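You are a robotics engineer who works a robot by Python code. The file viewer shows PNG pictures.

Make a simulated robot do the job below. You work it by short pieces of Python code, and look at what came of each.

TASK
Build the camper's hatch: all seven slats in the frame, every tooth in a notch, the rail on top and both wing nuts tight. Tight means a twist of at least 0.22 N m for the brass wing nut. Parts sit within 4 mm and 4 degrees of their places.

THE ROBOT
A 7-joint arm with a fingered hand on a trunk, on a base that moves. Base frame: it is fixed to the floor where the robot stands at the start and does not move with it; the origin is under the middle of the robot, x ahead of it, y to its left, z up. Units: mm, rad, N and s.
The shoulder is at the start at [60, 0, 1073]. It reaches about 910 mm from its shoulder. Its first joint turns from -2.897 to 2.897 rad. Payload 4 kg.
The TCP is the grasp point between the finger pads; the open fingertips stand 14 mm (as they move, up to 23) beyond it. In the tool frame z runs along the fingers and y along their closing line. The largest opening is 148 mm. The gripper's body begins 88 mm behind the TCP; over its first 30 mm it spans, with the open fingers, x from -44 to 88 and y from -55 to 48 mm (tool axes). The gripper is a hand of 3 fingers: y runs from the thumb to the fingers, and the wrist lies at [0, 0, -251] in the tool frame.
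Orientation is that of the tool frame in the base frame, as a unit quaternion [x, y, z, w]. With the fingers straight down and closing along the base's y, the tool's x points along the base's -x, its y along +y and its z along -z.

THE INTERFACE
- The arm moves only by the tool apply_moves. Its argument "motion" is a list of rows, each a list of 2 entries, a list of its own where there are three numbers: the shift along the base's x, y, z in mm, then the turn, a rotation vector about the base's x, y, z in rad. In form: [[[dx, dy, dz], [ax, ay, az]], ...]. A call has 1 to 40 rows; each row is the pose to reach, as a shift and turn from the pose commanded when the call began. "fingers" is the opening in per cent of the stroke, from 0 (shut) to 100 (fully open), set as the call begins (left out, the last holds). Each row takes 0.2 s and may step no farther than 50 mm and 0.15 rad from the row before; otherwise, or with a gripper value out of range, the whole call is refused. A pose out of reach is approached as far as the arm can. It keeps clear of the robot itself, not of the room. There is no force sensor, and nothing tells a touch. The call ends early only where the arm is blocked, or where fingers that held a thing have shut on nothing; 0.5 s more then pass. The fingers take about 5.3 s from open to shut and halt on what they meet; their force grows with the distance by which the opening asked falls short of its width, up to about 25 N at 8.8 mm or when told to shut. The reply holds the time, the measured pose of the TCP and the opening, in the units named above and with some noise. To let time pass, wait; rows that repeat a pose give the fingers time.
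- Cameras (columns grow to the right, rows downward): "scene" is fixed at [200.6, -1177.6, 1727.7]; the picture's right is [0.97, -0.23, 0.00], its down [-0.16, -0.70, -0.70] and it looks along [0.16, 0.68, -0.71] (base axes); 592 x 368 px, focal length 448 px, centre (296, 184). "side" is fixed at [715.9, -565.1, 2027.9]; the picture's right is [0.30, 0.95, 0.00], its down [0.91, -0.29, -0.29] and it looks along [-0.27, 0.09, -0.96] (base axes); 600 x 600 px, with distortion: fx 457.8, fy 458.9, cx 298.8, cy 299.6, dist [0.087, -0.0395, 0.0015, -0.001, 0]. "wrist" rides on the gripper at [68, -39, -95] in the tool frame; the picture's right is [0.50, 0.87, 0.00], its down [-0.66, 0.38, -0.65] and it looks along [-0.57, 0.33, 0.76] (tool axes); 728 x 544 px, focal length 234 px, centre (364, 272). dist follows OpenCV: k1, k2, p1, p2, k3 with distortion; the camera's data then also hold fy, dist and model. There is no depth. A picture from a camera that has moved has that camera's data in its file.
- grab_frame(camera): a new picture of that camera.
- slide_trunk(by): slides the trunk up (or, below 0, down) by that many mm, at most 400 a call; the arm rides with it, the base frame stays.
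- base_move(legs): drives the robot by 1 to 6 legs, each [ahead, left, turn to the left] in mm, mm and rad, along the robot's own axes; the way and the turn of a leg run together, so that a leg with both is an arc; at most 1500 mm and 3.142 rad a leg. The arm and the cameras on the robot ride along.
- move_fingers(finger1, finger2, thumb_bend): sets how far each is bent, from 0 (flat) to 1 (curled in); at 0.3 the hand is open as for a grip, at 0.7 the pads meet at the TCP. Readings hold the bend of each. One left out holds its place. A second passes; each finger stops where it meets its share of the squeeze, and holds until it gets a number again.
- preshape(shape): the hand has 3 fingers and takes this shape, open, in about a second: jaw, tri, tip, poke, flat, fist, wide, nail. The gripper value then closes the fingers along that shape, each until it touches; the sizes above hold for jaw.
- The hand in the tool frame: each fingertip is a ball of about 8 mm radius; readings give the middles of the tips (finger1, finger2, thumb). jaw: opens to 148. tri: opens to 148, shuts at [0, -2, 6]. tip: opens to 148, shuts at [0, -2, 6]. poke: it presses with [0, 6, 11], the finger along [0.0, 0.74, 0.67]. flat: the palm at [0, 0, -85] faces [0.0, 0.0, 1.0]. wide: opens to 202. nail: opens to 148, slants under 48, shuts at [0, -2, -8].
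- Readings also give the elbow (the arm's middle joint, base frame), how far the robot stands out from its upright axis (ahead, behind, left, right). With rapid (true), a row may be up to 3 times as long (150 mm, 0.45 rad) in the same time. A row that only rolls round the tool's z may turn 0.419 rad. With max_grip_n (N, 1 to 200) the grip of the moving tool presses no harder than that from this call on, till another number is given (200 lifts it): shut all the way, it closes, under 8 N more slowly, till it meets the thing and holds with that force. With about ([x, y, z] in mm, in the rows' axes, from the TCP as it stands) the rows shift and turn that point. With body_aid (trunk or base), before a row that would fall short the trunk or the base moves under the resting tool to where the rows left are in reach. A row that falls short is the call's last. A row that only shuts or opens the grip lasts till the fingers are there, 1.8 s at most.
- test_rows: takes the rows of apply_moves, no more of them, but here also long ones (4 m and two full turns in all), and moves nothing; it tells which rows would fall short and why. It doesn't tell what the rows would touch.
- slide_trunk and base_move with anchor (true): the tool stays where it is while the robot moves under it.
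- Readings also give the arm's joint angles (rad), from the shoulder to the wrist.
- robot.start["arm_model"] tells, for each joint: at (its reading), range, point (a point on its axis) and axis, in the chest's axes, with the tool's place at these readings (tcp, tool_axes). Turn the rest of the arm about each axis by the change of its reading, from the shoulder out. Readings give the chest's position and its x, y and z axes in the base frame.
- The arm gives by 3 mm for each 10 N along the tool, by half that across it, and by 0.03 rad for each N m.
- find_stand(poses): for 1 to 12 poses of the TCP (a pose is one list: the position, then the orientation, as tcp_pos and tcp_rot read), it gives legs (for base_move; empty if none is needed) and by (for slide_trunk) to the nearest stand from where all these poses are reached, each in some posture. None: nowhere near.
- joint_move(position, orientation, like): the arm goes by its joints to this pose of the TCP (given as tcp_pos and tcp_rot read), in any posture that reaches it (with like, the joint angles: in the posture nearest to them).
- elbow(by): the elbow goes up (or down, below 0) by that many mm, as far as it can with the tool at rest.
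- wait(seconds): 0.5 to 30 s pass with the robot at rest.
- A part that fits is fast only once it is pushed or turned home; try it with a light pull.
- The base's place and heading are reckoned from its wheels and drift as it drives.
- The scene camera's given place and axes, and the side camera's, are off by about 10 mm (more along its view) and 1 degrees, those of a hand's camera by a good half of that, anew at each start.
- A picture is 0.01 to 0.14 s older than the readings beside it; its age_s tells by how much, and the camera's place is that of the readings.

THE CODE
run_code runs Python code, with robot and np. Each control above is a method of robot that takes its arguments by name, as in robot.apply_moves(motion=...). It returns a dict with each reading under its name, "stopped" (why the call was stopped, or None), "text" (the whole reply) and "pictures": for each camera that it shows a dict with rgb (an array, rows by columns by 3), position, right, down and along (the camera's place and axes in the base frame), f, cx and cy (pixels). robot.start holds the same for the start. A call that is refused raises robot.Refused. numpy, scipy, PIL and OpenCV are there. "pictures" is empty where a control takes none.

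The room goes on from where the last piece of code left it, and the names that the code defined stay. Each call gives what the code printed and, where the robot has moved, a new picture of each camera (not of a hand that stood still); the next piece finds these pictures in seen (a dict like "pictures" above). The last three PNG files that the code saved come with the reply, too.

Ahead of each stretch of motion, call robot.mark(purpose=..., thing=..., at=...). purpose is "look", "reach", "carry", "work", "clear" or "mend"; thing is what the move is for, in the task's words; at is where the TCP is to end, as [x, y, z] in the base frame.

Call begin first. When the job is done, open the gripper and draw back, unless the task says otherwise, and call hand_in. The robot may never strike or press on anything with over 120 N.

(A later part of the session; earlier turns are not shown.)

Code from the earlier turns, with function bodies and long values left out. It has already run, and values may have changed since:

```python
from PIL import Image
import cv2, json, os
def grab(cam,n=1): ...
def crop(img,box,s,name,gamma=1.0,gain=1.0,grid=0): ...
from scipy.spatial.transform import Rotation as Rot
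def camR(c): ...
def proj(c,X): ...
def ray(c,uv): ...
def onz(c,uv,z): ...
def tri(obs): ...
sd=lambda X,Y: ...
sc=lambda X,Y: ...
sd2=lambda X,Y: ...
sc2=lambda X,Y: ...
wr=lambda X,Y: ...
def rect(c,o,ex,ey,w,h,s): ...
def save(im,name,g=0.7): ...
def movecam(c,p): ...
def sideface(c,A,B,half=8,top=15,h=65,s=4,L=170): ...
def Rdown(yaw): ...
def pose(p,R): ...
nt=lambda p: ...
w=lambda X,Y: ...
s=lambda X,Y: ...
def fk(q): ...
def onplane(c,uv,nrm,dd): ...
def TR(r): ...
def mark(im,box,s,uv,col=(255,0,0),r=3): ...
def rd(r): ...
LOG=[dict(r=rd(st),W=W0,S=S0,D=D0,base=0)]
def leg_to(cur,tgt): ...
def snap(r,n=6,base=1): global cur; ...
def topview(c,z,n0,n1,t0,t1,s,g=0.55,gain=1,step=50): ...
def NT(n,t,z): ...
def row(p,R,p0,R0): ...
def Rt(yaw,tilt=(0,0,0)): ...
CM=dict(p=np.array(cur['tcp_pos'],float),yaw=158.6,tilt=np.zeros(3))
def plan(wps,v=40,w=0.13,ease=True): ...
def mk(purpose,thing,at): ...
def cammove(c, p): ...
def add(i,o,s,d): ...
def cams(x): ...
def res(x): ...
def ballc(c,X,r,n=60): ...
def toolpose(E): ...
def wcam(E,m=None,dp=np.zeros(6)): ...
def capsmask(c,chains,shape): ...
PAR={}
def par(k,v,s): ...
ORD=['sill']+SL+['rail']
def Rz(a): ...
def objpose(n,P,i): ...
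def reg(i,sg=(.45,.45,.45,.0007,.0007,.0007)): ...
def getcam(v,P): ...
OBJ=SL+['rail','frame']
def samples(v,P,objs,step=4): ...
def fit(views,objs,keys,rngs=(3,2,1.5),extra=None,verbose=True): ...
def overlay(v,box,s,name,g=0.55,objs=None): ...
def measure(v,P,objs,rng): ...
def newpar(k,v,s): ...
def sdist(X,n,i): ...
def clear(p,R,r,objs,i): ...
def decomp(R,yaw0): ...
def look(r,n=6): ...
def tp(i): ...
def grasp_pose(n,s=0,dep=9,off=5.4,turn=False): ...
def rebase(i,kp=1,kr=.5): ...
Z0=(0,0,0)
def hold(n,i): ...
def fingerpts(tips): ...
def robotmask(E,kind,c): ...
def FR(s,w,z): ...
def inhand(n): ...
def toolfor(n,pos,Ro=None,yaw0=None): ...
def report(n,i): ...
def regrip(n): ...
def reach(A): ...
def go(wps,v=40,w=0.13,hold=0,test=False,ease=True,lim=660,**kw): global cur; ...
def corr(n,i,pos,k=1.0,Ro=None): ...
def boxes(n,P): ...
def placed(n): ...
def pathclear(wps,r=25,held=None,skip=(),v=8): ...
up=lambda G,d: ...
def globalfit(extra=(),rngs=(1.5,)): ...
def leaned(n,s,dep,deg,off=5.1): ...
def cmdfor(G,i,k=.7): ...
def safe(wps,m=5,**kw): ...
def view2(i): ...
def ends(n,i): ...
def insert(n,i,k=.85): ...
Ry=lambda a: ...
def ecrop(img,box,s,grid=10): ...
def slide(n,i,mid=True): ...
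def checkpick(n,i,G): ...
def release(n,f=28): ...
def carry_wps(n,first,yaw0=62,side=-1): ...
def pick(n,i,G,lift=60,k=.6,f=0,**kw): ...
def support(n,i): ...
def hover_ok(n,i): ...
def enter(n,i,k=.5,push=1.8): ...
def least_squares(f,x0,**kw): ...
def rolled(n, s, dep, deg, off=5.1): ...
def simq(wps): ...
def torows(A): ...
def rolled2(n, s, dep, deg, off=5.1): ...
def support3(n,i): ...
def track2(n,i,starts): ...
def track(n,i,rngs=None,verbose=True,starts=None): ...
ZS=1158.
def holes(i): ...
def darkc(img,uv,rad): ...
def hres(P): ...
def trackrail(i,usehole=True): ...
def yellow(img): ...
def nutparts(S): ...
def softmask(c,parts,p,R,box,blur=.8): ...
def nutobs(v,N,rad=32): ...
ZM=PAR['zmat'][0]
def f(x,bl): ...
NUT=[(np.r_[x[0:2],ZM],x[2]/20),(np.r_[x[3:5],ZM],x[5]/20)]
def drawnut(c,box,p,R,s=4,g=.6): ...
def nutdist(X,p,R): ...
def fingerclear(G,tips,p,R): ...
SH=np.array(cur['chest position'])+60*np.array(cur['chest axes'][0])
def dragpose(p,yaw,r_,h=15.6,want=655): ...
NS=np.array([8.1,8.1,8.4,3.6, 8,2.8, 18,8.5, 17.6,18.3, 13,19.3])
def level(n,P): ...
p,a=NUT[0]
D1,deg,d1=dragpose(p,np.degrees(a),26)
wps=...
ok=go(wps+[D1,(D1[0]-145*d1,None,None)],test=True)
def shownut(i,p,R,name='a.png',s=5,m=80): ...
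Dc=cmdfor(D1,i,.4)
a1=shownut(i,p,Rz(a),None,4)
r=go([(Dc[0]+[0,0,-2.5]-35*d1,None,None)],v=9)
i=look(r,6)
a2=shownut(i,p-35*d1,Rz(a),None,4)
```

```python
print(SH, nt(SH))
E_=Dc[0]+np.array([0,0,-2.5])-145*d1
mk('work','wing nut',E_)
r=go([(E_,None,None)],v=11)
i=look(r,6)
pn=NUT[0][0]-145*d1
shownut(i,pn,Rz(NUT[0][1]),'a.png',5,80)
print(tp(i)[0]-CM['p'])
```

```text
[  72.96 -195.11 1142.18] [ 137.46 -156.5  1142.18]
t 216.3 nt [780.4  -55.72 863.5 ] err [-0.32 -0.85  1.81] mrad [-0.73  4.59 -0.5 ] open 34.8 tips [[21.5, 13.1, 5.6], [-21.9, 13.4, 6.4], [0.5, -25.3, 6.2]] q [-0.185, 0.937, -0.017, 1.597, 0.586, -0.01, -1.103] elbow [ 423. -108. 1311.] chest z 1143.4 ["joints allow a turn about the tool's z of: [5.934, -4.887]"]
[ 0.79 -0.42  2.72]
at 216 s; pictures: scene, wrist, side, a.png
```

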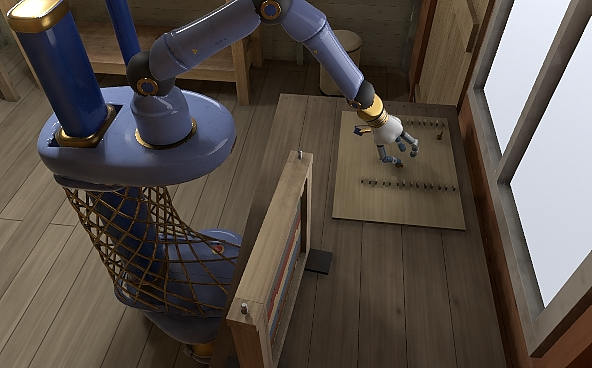

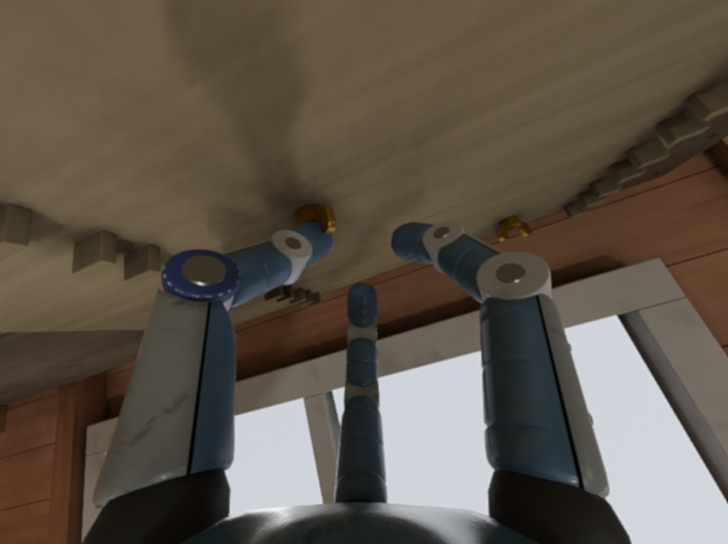

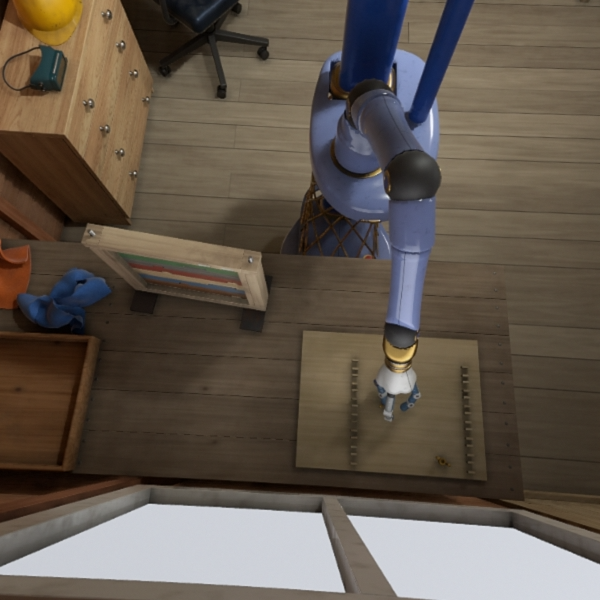

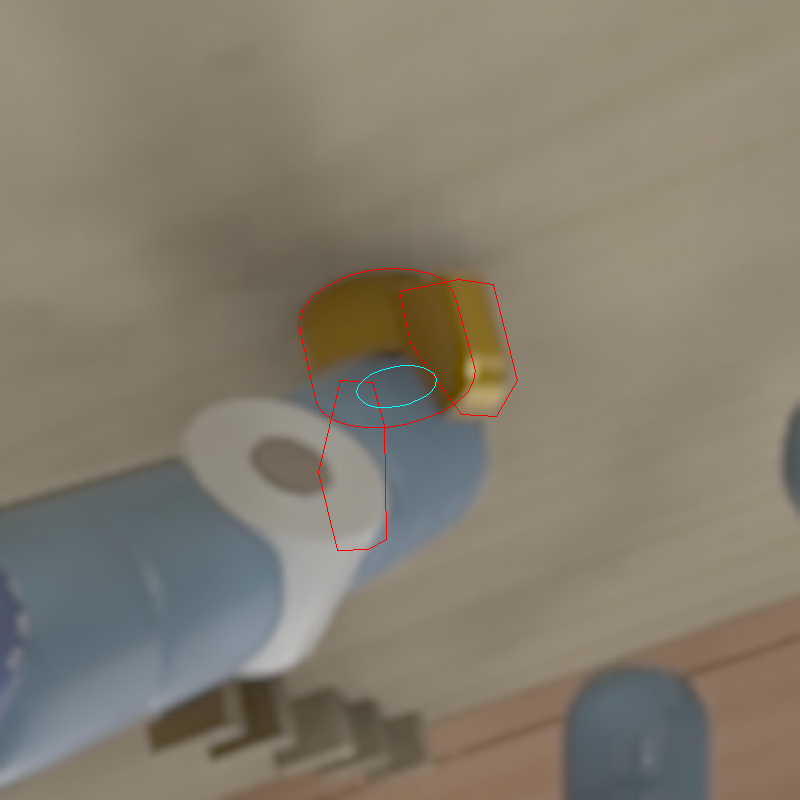

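```python
print(NS)
def tipsr(r_,z=6): return [[r_*.866,r_*.5,z],[-r_*.866,r_*.5,z],[0,-r_,z]]
for h in (13,14,15,16):
  for r_ in (26,20,19,18,17,16):
    print(h,r_,fingerclear((pn+[0,0,h],108.35,Z0),tipsr(r_),pn,Rz(NUT[0][1])).round(1).tolist())
```

```text
[ 8.1  8.1  8.4  3.6  8.   2.8 18.   8.5 17.6 18.3 13.  19.3]
13 26 [[9.7, 4.2, 24.2, -1.0], [9.7, 24.2, 4.2, -1.0], [9.7, 17.4, 17.4, -1.0]]
13 20 [[3.7, 0.3, 18.3, -1.0], [3.7, 18.3, 0.3, -1.0], [3.7, 11.8, 11.8, -1.0]]
13 19 [[2.7, -0.3, 17.3, -1.0], [2.7, 17.3, -0.3, -1.0], [2.7, 10.8, 10.8, -1.0]]
13 18 [[1.7, -0.8, 16.3, -1.0], [1.7, 16.3, -0.8, -1.0], [1.7, 9.9, 9.9, -1.0]]
13 17 [[0.7, -1.3, 15.3, -1.0], [0.7, 15.3, -1.3, -1.0], [0.7, 9.0, 9.0, -1.0]]
13 16 [[-0.3, -1.8, 14.4, -1.0], [-0.3, 14.4, -1.8, -1.0], [-0.3, 8.1, 8.1, -1.0]]
14 26 [[9.7, 4.1, 24.1, 0.0], [9.7, 24.1, 4.1, 0.0], [9.7, 17.4, 17.4, 0.0]]
14 20 [[3.7, 0.2, 18.2, 0.0], [3.7, 18.2, 0.2, 0.0], [3.7, 11.7, 11.7, 0.0]]
14 19 [[2.7, -0.3, 17.3, 0.0], [2.7, 17.3, -0.3, 0.0], [2.7, 10.8, 10.8, 0.0]]
14 18 [[1.7, -0.8, 16.3, 0.0], [1.7, 16.3, -0.8, 0.0], [1.7, 9.9, 9.9, 0.0]]
14 17 [[0.7, -1.3, 15.3, 0.0], [0.7, 15.3, -1.3, 0.0], [0.7, 9.0, 9.0, 0.0]]
14 16 [[-0.3, -1.8, 14.3, 0.0], [-0.3, 14.3, -1.8, 0.0], [-0.3, 8.1, 8.1, 0.0]]
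15 26 [[9.7, 4.1, 24.1, 1.0], [9.7, 24.1, 4.1, 1.0], [9.7, 17.4, 17.4, 1.0]]
15 20 [[3.7, 0.2, 18.2, 1.0], [3.7, 18.2, 0.2, 1.0], [3.7, 11.7, 11.7, 1.0]]
15 19 [[2.7, -0.3, 17.3, 1.0], [2.7, 17.3, -0.3, 1.0], [2.7, 10.8, 10.8, 1.0]]
15 18 [[1.7, -0.8, 16.3, 1.0], [1.7, 16.3, -0.8, 1.0], [1.7, 9.9, 9.9, 1.0]]
15 17 [[0.7, -1.3, 15.3, 1.0], [0.7, 15.3, -1.3, 1.0], [0.7, 9.0, 9.0, 1.0]]
15 16 [[-0.3, -1.8, 14.3, 1.0], [-0.3, 14.3, -1.8, 1.0], [-0.3, 8.1, 8.1, 1.0]]
16 26 [[9.8, 4.1, 24.2, 2.0], [9.8, 24.2, 4.1, 2.0], [9.8, 17.4, 17.4, 2.0]]
16 20 [[3.8, 0.2, 18.3, 2.0], [3.8, 18.3, 0.2, 2.0], [3.8, 11.8, 11.8, 2.0]]
16 19 [[2.8, -0.3, 17.3, 2.0], [2.8, 17.3, -0.3, 2.0], [2.8, 10.9, 10.9, 2.0]]
16 18 [[1.8, -0.8, 16.3, 2.0], [1.8, 16.3, -0.8, 2.0], [1.8, 10.0, 10.0, 2.0]]
16 17 [[0.8, -1.3, 15.4, 2.0], [0.8, 15.4, -1.3, 2.0], [0.8, 9.1, 9.1, 2.0]]
16 16 [[-0.1, -1.8, 14.4, 2.0], [-0.1, 14.4, -1.8, 2.0], [-0.1, 8.2, 8.2, 2.0]]
at 216 s; pictures: none, as the robot has not moved
```

```python
yw=np.degrees(NUT[0][1]); Rn=Rz(NUT[0][1])
def grippose(p,yaw,h=14.3,oy=-2.4):
    return (p+[0,0,h]-Rt(yaw,Z0)@[0,oy,0],yaw,Z0)
Gg=grippose(pn+[.5,-.3,0],yw)
wps=[(CM['p']+[0,0,12]-3*d1,None,CM['tilt']*.97),(Gg[0]+[0,0,24]+5*d1,None,CM['tilt']*.45),up(Gg,9)]
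def nutpath(wps,p,R,r_=25.5):
    A=plan(wps,2,.02,False); o=np.array([fingerclear((a[:3],a[3],a[4:]),tipsr(r_),p,R) for a in A]); return o
o=nutpath(wps,pn,Rn); print(o[:,:,:3].min(2).round(1).T, o[:,:,3].min(1).round(1))
print(simq(wps)[::3]); go(wps,test=True)
```

```text
[[26.7 27.  27.5 27.9 28.5 28.9 28.1 27.1 26.2 25.3 24.4 23.6 22.8 22.  21.2 20.5 19.7 19.  18.3 17.6 17.  16.4 15.7 15.1 14.4 13.7 12.9 12.1 11.2 10.4  9.5
   8.8  8.   7.4  6.9  6.5  6.3]
 [28.4 29.3 30.2 31.3 32.3 33.2 32.6 31.7 30.9 30.2 29.5 28.8 28.1 27.4 26.6 25.9 25.2 24.5 23.7 23.  22.2 21.4 20.6 19.7 18.6 17.6 16.4 15.3 14.1 12.9 11.7
  10.6  9.5  8.5  7.7  7.1  6.6]
 [-0.7  1.   2.5  3.2  3.8  4.5  4.8  5.4  6.2  7.   7.7  7.6  7.6  7.7  7.8  7.9  8.2  8.4  8.8  9.1  9.5 10.  10.5 11.  11.4 11.8 11.9 11.7 11.5 11.2 10.9
  10.5 10.2  9.8  9.5  9.2  8.9]] [ 7.   9.  10.9 12.9 14.8 16.8 17.5 17.6 17.7 17.8 17.9 18.  18.1 18.2 18.3 18.3 18.4 18.5 18.5 18.5 18.6 18.6 18.5 18.4 18.1 17.8 17.3 16.8 16.2 15.5 14.8
 14.  13.1 12.2 11.3 10.3  9.3]
[[-0.19  0.92 -0.03  1.61  0.59  0.   -1.1 ]
 [-0.3   0.93 -0.21  1.52  0.61  0.23 -1.03]
 [-0.35  0.99 -0.32  1.4   0.57  0.45 -0.95]
 [-0.36  1.05 -0.38  1.25  0.53  0.66 -0.87]
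 [-0.35  1.14 -0.41  1.07  0.49  0.86 -0.8 ]
 [-0.31  1.25 -0.43  0.85  0.46  1.08 -0.74]]
7 reach 641.0 every row is in reach
fingertips at the last pose, as now bent (base frame): [[702.0, -313.0, 849.0], [715.0, -355.0, 849.0], [671.0, -346.0, 849.0]]
at 216 s; pictures: scene, wrist, side
```

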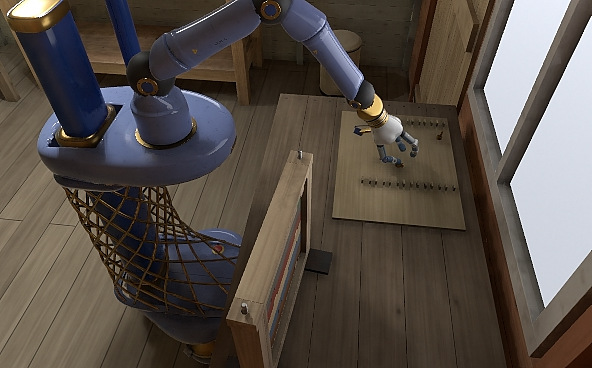

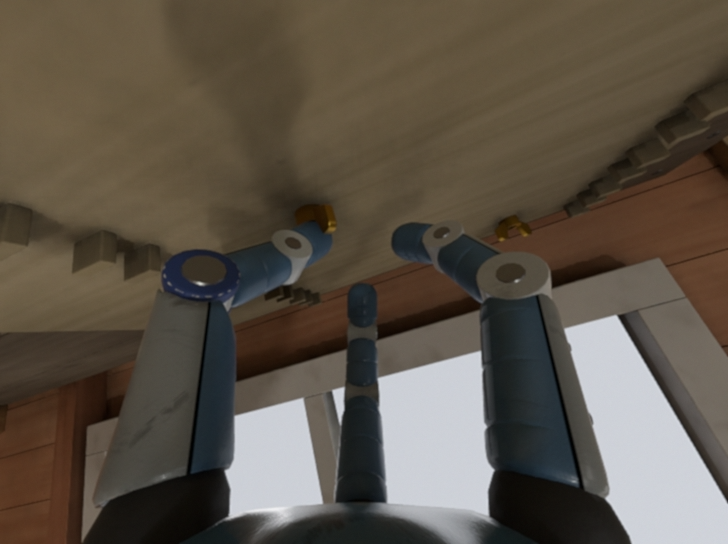

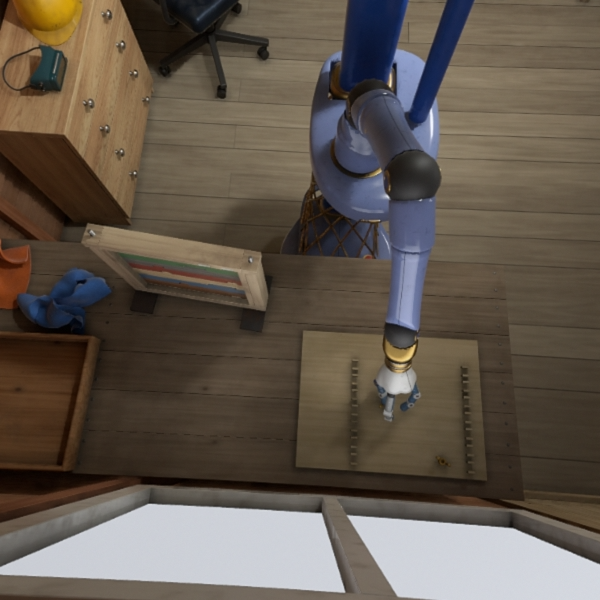

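```python
mk('reach','wing nut',Gg[0])
r=go(wps,v=10,w=.07)
i=look(r,8)
def fitnut(i,p,R,free=(0,1,5),views=None,show='a.png',pri=None):
    obs=[nutobs(v,p) for v in (views or [('W',i)])]; parts=nutparts(NS)
    def pose(x):
        d=np.zeros(6); d[list(free)]=x; return p+d[:3],Rot.from_rotvec(d[3:]/20).as_matrix()@R
    def f(x):
        p_,R_=pose(x); o=[((softmask(c,parts,p_,R_,box)-y)*w).ravel() for c,box,y,w in obs]
        if pri is not None: o.append(x/np.array(pri))
        return np.concatenate(o)
    s=least_squares(f,np.zeros(len(free))); p_,R_=pose(s.x); print('fit',s.x,'cost',round(.5*(f(0*s.x)**2).sum(),1),round(s.cost,1))
    if show: shownut(i,p_,R_,show,6,65)
    return p_,R_
p1,R1=fitnut(i,pn,Rn)
print(p1,np.degrees(np.arctan2(R1[1,0],R1[0,0])))
P_,R_=tp(i); print('in tool',(p1-P_)@R_)
```

```text
t 219.0 nt [770.48 -68.47 855.2 ] err [-0.17  0.25  0.85] mrad [-3.24  2.34  0.86] open 35.8 tips [[21.5, 13.1, 5.6], [-21.9, 13.4, 6.4], [0.5, -25.3, 6.2]] q [-0.304, 1.302, -0.452, 0.74, 0.471, 1.175, -0.716] elbow [ 462.  -75. 1202.] chest z 1144.0 ["joints allow a turn about the tool's z of: [3.84, -2.443]"]
fit [-2.22 -1.73  0.48] cost 328.9 127.6
[ 691.18 -339.93  831.05] 109.70762606301739
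in tool [ 0.28 -5.36 24.12]
at 219 s; pictures: scene, wrist, side, a.png
```

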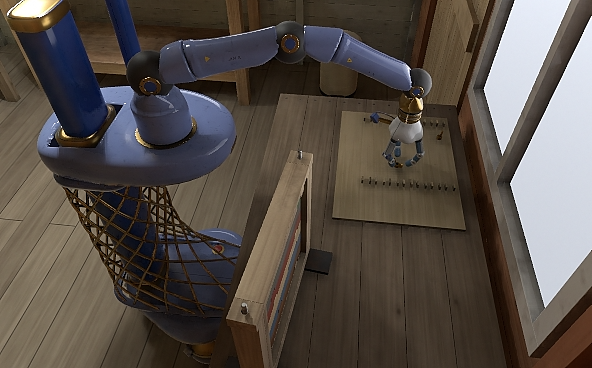

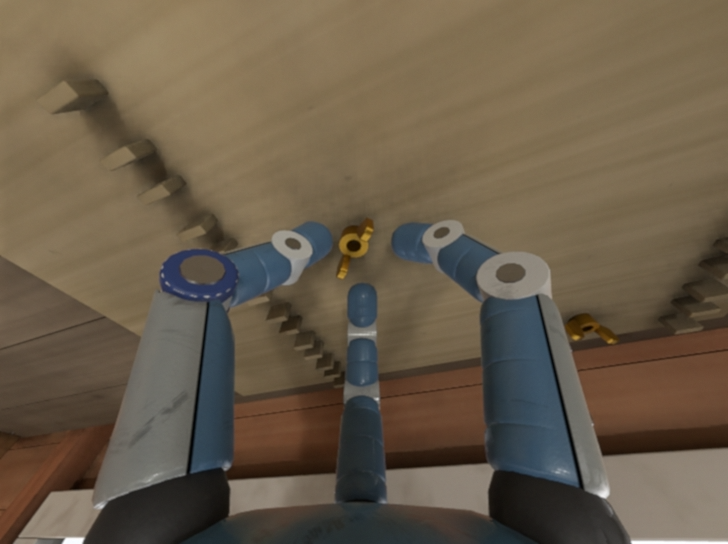

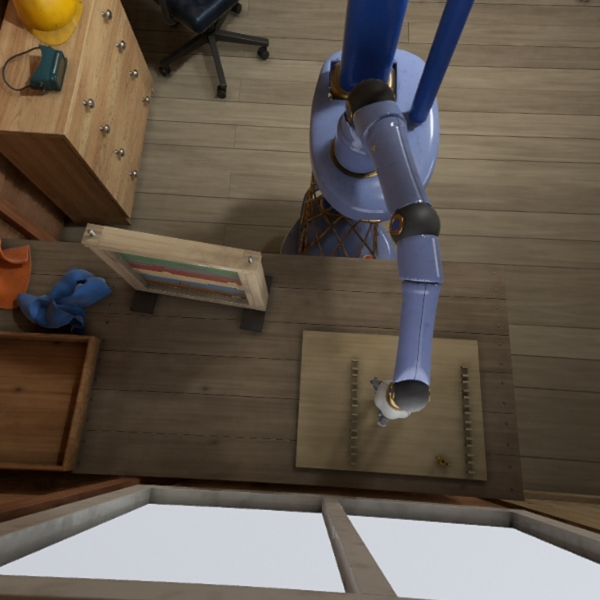

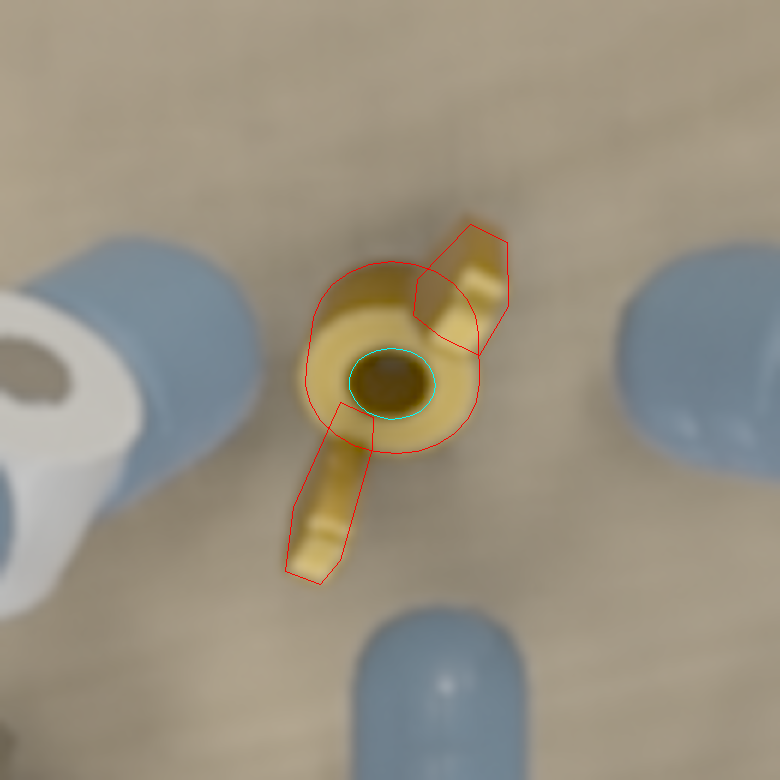

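```python
yw=np.degrees(np.arctan2(R1[1,0],R1[0,0])); Gg=grippose(p1,yw,14.3,-2.0); Gc=cmdfor(Gg,i,.7)
mk('reach','wing nut',Gg[0])
r=go([Gc],v=8)
r=go([Gc],fingers=0,max_grip_n=5)
print(r['text'])
i=look(r,8); p2,R2=fitnut(i,p1,R1); P_,R_=tp(i); print('in tool',(p2-P_)@R_, P_-Gg[0])
```

```text
t 220.1 nt [768.59 -71.12 845.9 ] err [ 0.42 -0.52  1.11] mrad [-3.36  7.88 -7.32] open 35.8 tips [[21.5, 13.1, 5.6], [-21.9, 13.4, 6.4], [0.5, -25.3, 6.2]] q [-0.304, 1.307, -0.445, 0.757, 0.471, 1.15, -0.737] elbow [ 461.  -76. 1199.] chest z 1144.0 ["joints allow a turn about the tool's z of: [3.84, -2.443]"]
t 221.6 nt [768.35 -71.32 846.1 ] err [ 0.12 -0.62  1.31] mrad [-3.36  7.88 -7.32] open 12.5 tips [[11.7, 7.8, 5.3], [-11.5, 7.3, 6.1], [0.5, -14.0, 5.9]] q [-0.304, 1.307, -0.445, 0.757, 0.471, 1.152, -0.735] elbow [ 461.  -76. 1199.] chest z 1144.0 ["joints allow a turn about the tool's z of: [3.84, -2.443]"]
time: 221.6
tcp_pos: [693.0, -339.4, 846.1]
tcp_rot: [0.579, 0.815, -0.002, -0.002]
opening: 12.5
shape: jaw
bend: [0.67, 0.68, 0.66]
fingertips: [[11.7, 7.8, 5.3], [-11.5, 7.3, 6.1], [0.5, -14.0, 5.9]]
joint angles: [-0.304, 1.307, -0.445, 0.757, 0.471, 1.152, -0.735]
elbow: [403.8, -234.9, 1199.0]
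joints allow a turn about the tool's z of: [3.84, -2.443]
trunk travel left (down, up): [-578.0, 12.0]
robot x, y, heading: [15.9, -172.4, -0.37]
stands out: [748.0, 327.0, 343.0, 303.0]
chest position: [17.4, -172.0, 1144.0]
chest axes: [[0.931, -0.3651, -0.0001], [0.3651, 0.931, -0.0001], [0.0001, 0.0, 1.0]]
fit [ 0.46  0.18 -0.66] cost 84.5 80.0
in tool [-0.12 -1.91 15.24] [0.41 0.26 0.94]
at 222 s; pictures: scene, wrist, side, a.png
```

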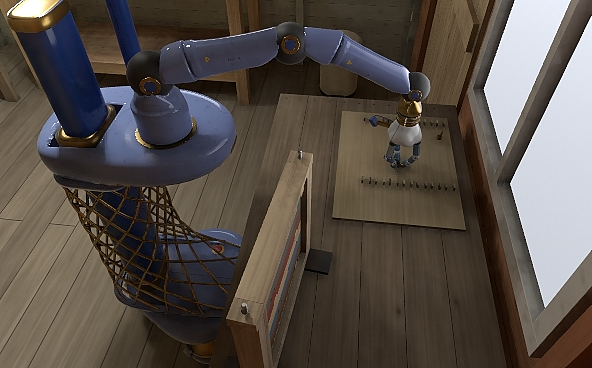

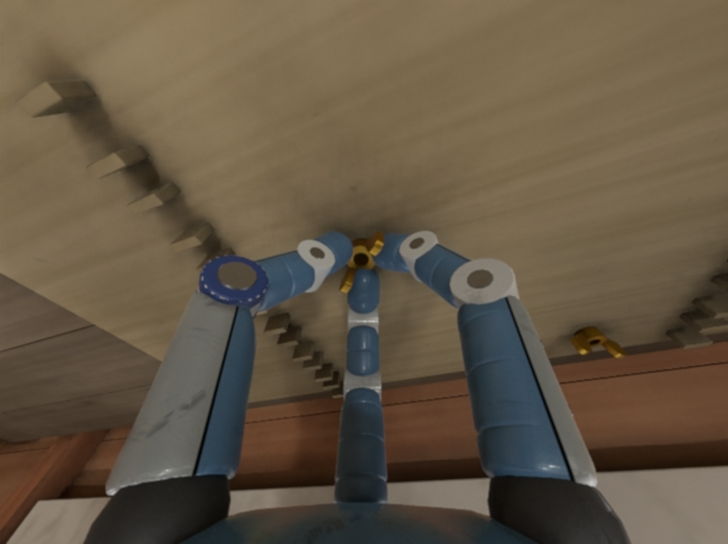

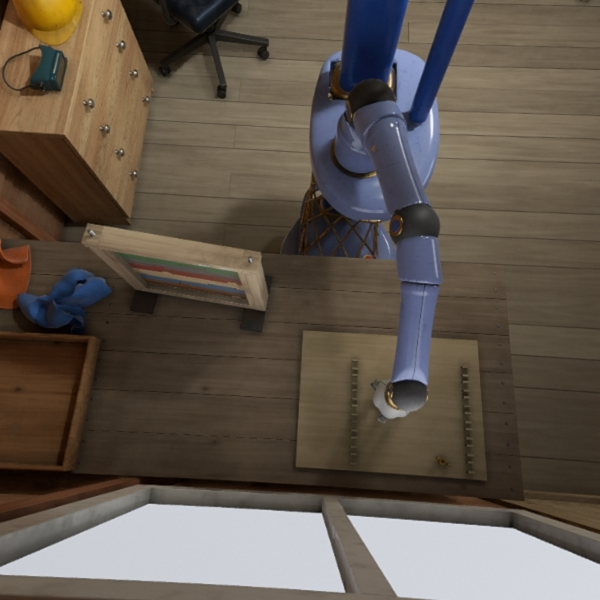

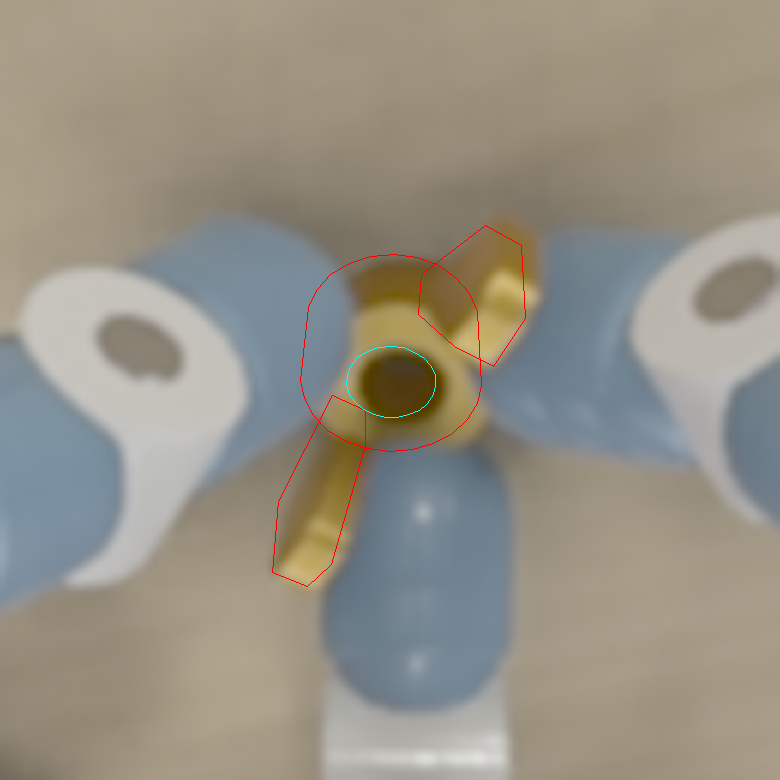

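```python
rr_=robot.grab_frame(camera='wrist'); print(rr_['text'])
c=getcam(('W',i),PAR); box=(320,215,410,305)
im=crop(c['rgb'],box,10,None,.55)
for t_ in cur['fingertips']:
    X=P_+R_@np.array(t_); v=X-c['position']; v/=np.linalg.norm(v); e1=np.cross(v,[0,0,1.]); e1/=np.linalg.norm(e1); e2=np.cross(v,e1); a_=np.linspace(0,6.283,40)[:,None]
    uv=proj(c,X+8*(np.cos(a_)*e1+np.sin(a_)*e2)); cv2.polylines(im,[((uv-box[:2])*10).astype(np.int32)],True,(255,0,0),1)
Image.fromarray(im).save('a.png')
c=getcam(('S',i),PAR); u=proj(c,p2)[0].astype(int); crop(c['rgb'],(u[0]-30,u[1]-35,u[0]+30,u[1]+15),14,'b.png',.6);
```

```text
taken
at 222 s; pictures: a.png, b.png
```

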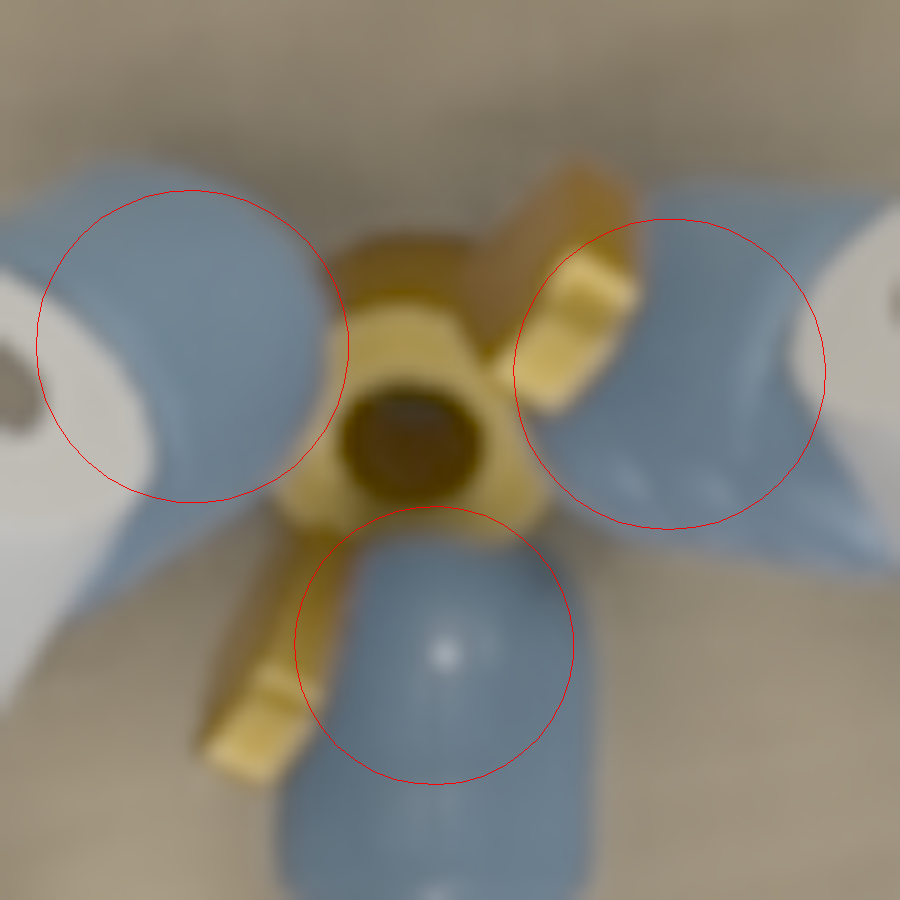

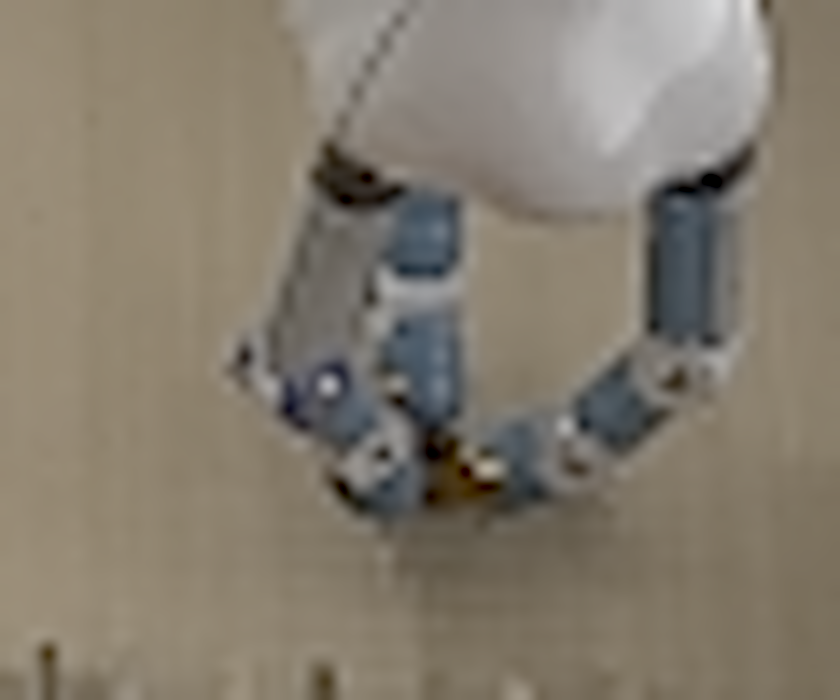

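```python
iG=i; gp=(p2-P_)@R_; gR=R_.T@R2
SB=FR(167,0,ZS)
mk('carry','wing nut',SB+[0,0,14])
r=go([up(Gc,32)],v=8)
i=look(r,8); P_,R_=tp(i)
def pair(ii,box=(320,215,410,305),s=6,name='a.png',g=.55):
    Image.fromarray(np.hstack([crop(LOG[k]['W']['rgb'],box,s,None,g) for k in ii])).save(name)
pair([iG,i])
```

```text
t 223.3 nt [767.87 -71.18 876.1 ] err [-0.28 -0.32 -0.69] mrad [-3.36  7.88 -7.32] open 4.2 tips [[8.1, 5.0, 5.5], [-6.6, 3.7, 5.0], [-0.7, -8.5, 5.1]] q [-0.309, 1.246, -0.449, 0.787, 0.457, 1.185, -0.738] elbow [ 455.  -76. 1221.] chest z 1144.0 ["joints allow a turn about the tool's z of: [3.84, -2.443]"]
at 223 s; pictures: scene, wrist, side, a.png
```

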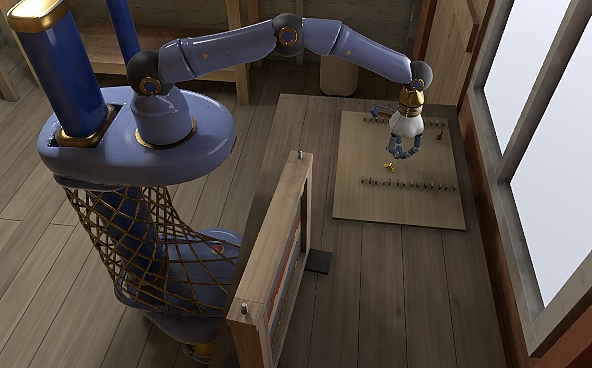

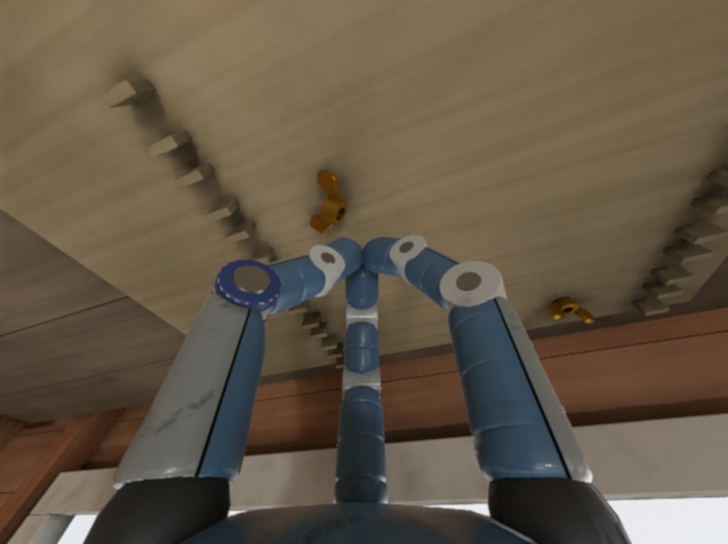

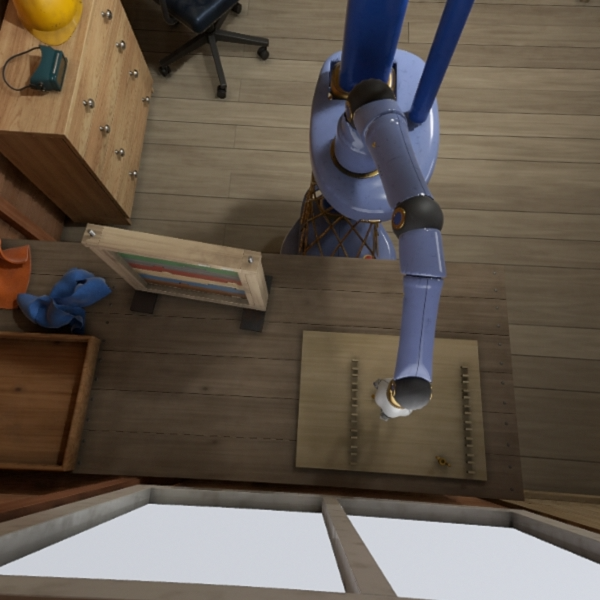

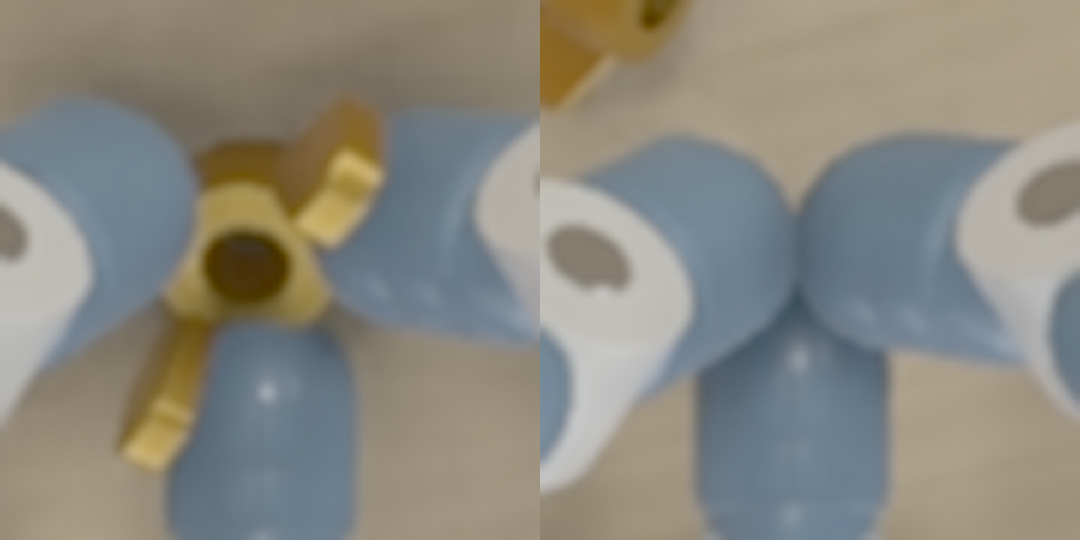

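```python
iF=look(r,20); i=iF
c=getcam(('W',i),PAR); crop(c['rgb'],(290,160,370,245),11,'a.png',.55,grid=10)
cs=getcam(('S',i),PAR); crop(cs['rgb'],(372,152,408,180),24,'b.png',.6,grid=4)
c3=getcam(('W',i),PAR); crop(c['rgb'],(535,280,605,335),12,'c.png',.55,grid=10);
```

```text
at 223 s; pictures: a.png, b.png, c.png
```

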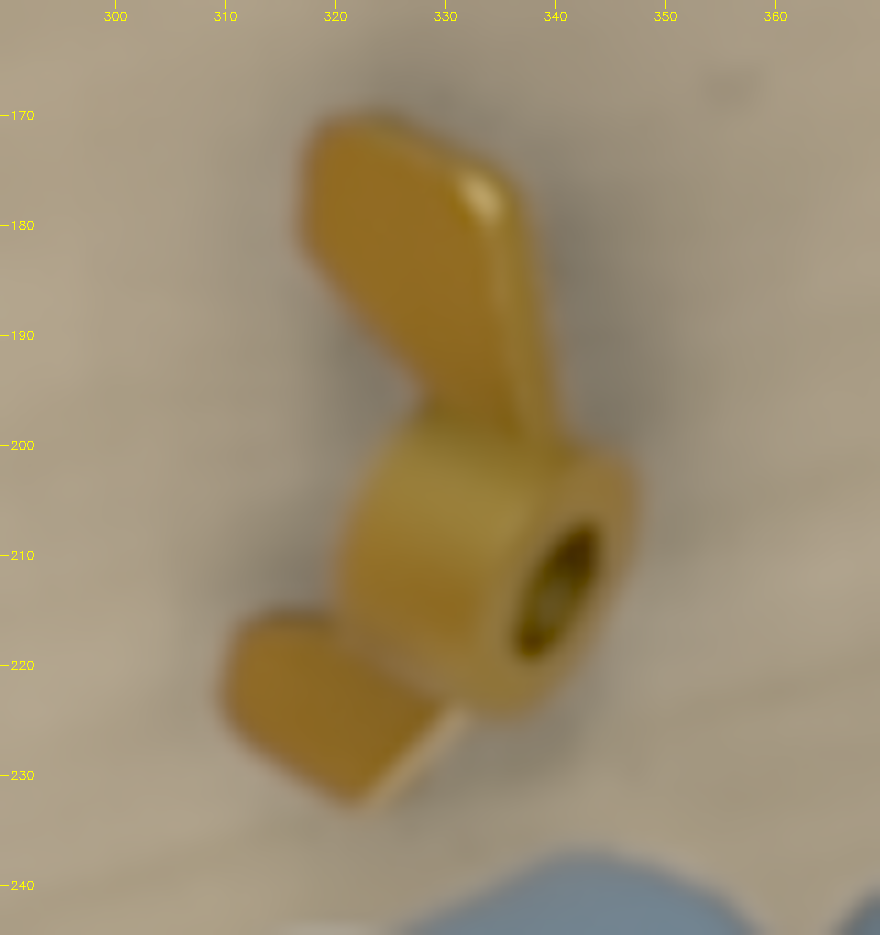

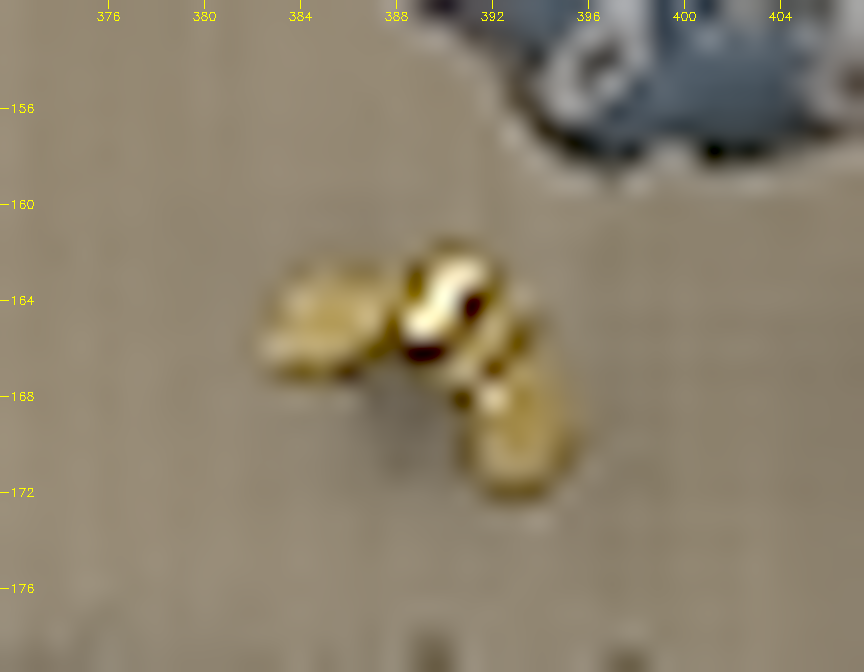

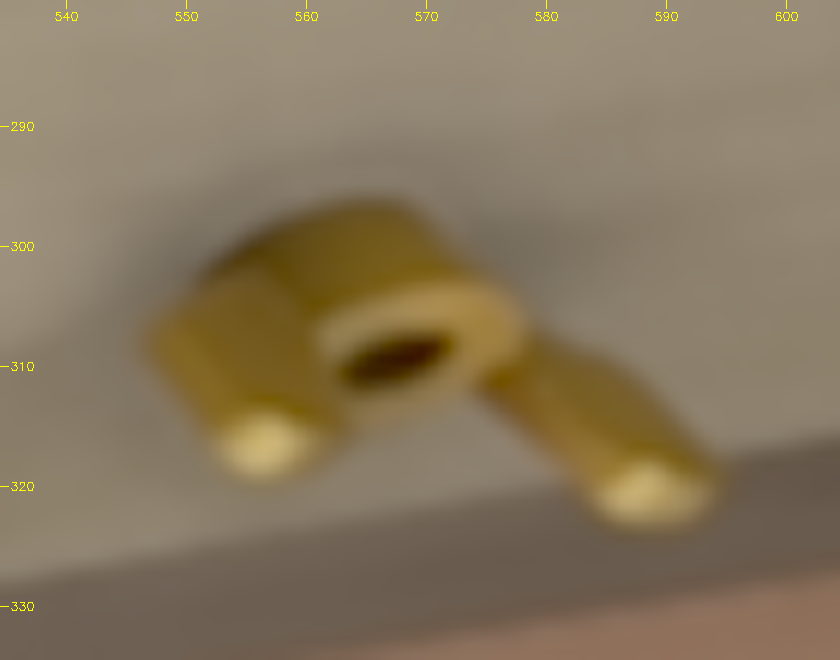

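```python
c=getcam(('W',iF),PAR); cs=getcam(('S',iF),PAR)
b0=onz(c,(340,213.5),ZM+11); w1=onz(c,(319,174),ZM+3); w2=onz(c,(310,222),ZM+3)
b0,w1,w2=[np.ravel(x) for x in (b0,w1,w2)]
ex=(w1-w2)/np.linalg.norm(w1-w2); ez=(w1+w2)/2-b0; ez-=ex*(ez@ex); ez/=np.linalg.norm(ez); R3=np.stack([ex,np.cross(ez,ex),ez],1)
p3,R3=fitnut(iF,b0,R3,free=range(6),views=[('W',iF),('S',iF)],show=None,pri=[5,5,.7,5,5,5])
print(p3,nt(p3),R3)
iH=iG-1
obs=[nutobs(('W',iF),p3-[0,0,10],44),nutobs(('S',iF),p3-[0,0,10],44),nutobs(('W',iH),p1),nutobs(('W',iH),NUT[1][0]),nutobs(('W',iF),NUT[1][0]),nutobs(('W',iG),NUT[1][0])]
NS0=NS.copy()
def poses(x):
    A=(p3+x[:3],Rot.from_rotvec(x[3:6]/20).as_matrix()@R3); B=(p1+np.r_[x[6:8],0],Rz(x[8]/20)@R1); C=[(NUT[1][0]+np.r_[x[10+2*k:12+2*k],0],Rz(NUT[1][1]+x[9]/20)) for k in range(3)]
    return [A,(A[0]+np.r_[x[16:18],0],A[1]),B]+C
def f(x):
    S=NS0+x[18:]; parts=nutparts(S); Ps=poses(x); o=[((softmask(c,parts,*P,box)-y)*w).ravel() for (c,box,y,w),P in zip(obs,Ps)]
    o.append(np.array([((Ps[0][0]+P_@Ps[0][1].T)[:,2].min()-ZM)*4 for P_ in parts])); o.append(x[18:]/1.); o.append(x[16:18]); return np.concatenate(o)
s=least_squares(f,np.zeros(18+len(NS))); print(s.x,s.cost); NS=NS0+s.x[18:]; print(NS); p3,R3=poses(s.x)[0]; print(p3,nt(p3),R3)
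shownut(iF,p3,R3,'a.png',9,45); Image.fromarray(drawnut(cs,(372,152,408,180),p3,R3,20)).save('b.png')
```

```text
fit [-0.77  1.1   1.73 -0.57 -4.52 -0.01] cost 195.0 147.3
[ 673.67 -339.95  843.78] [750.47 -78.69 843.78] [[-0.51  0.56 -0.65]
 [ 0.85  0.2  -0.49]
 [-0.14 -0.8  -0.58]]
[  0.92  -0.6   -0.63   1.57   3.12   0.7   -0.11  -0.17   0.58  -2.09  -5.27  13.56   1.26  -0.01 -15.31  11.9   -0.3    0.19   0.38   0.52   0.89   1.33
   0.13  -0.23   0.96  -0.51   0.82   0.11  -1.45   0.2 ] 274.6026912109833
[ 8.48  8.62  9.29  4.93  8.13  2.57 18.96  7.99 18.42 18.41 11.55 19.5 ]
[ 674.6  -340.55  843.14] [751.55 -78.92 843.14] [[-0.55  0.42 -0.72]
 [ 0.83  0.29 -0.47]
 [ 0.01 -0.86 -0.51]]
at 223 s; pictures: a.png, b.png
```

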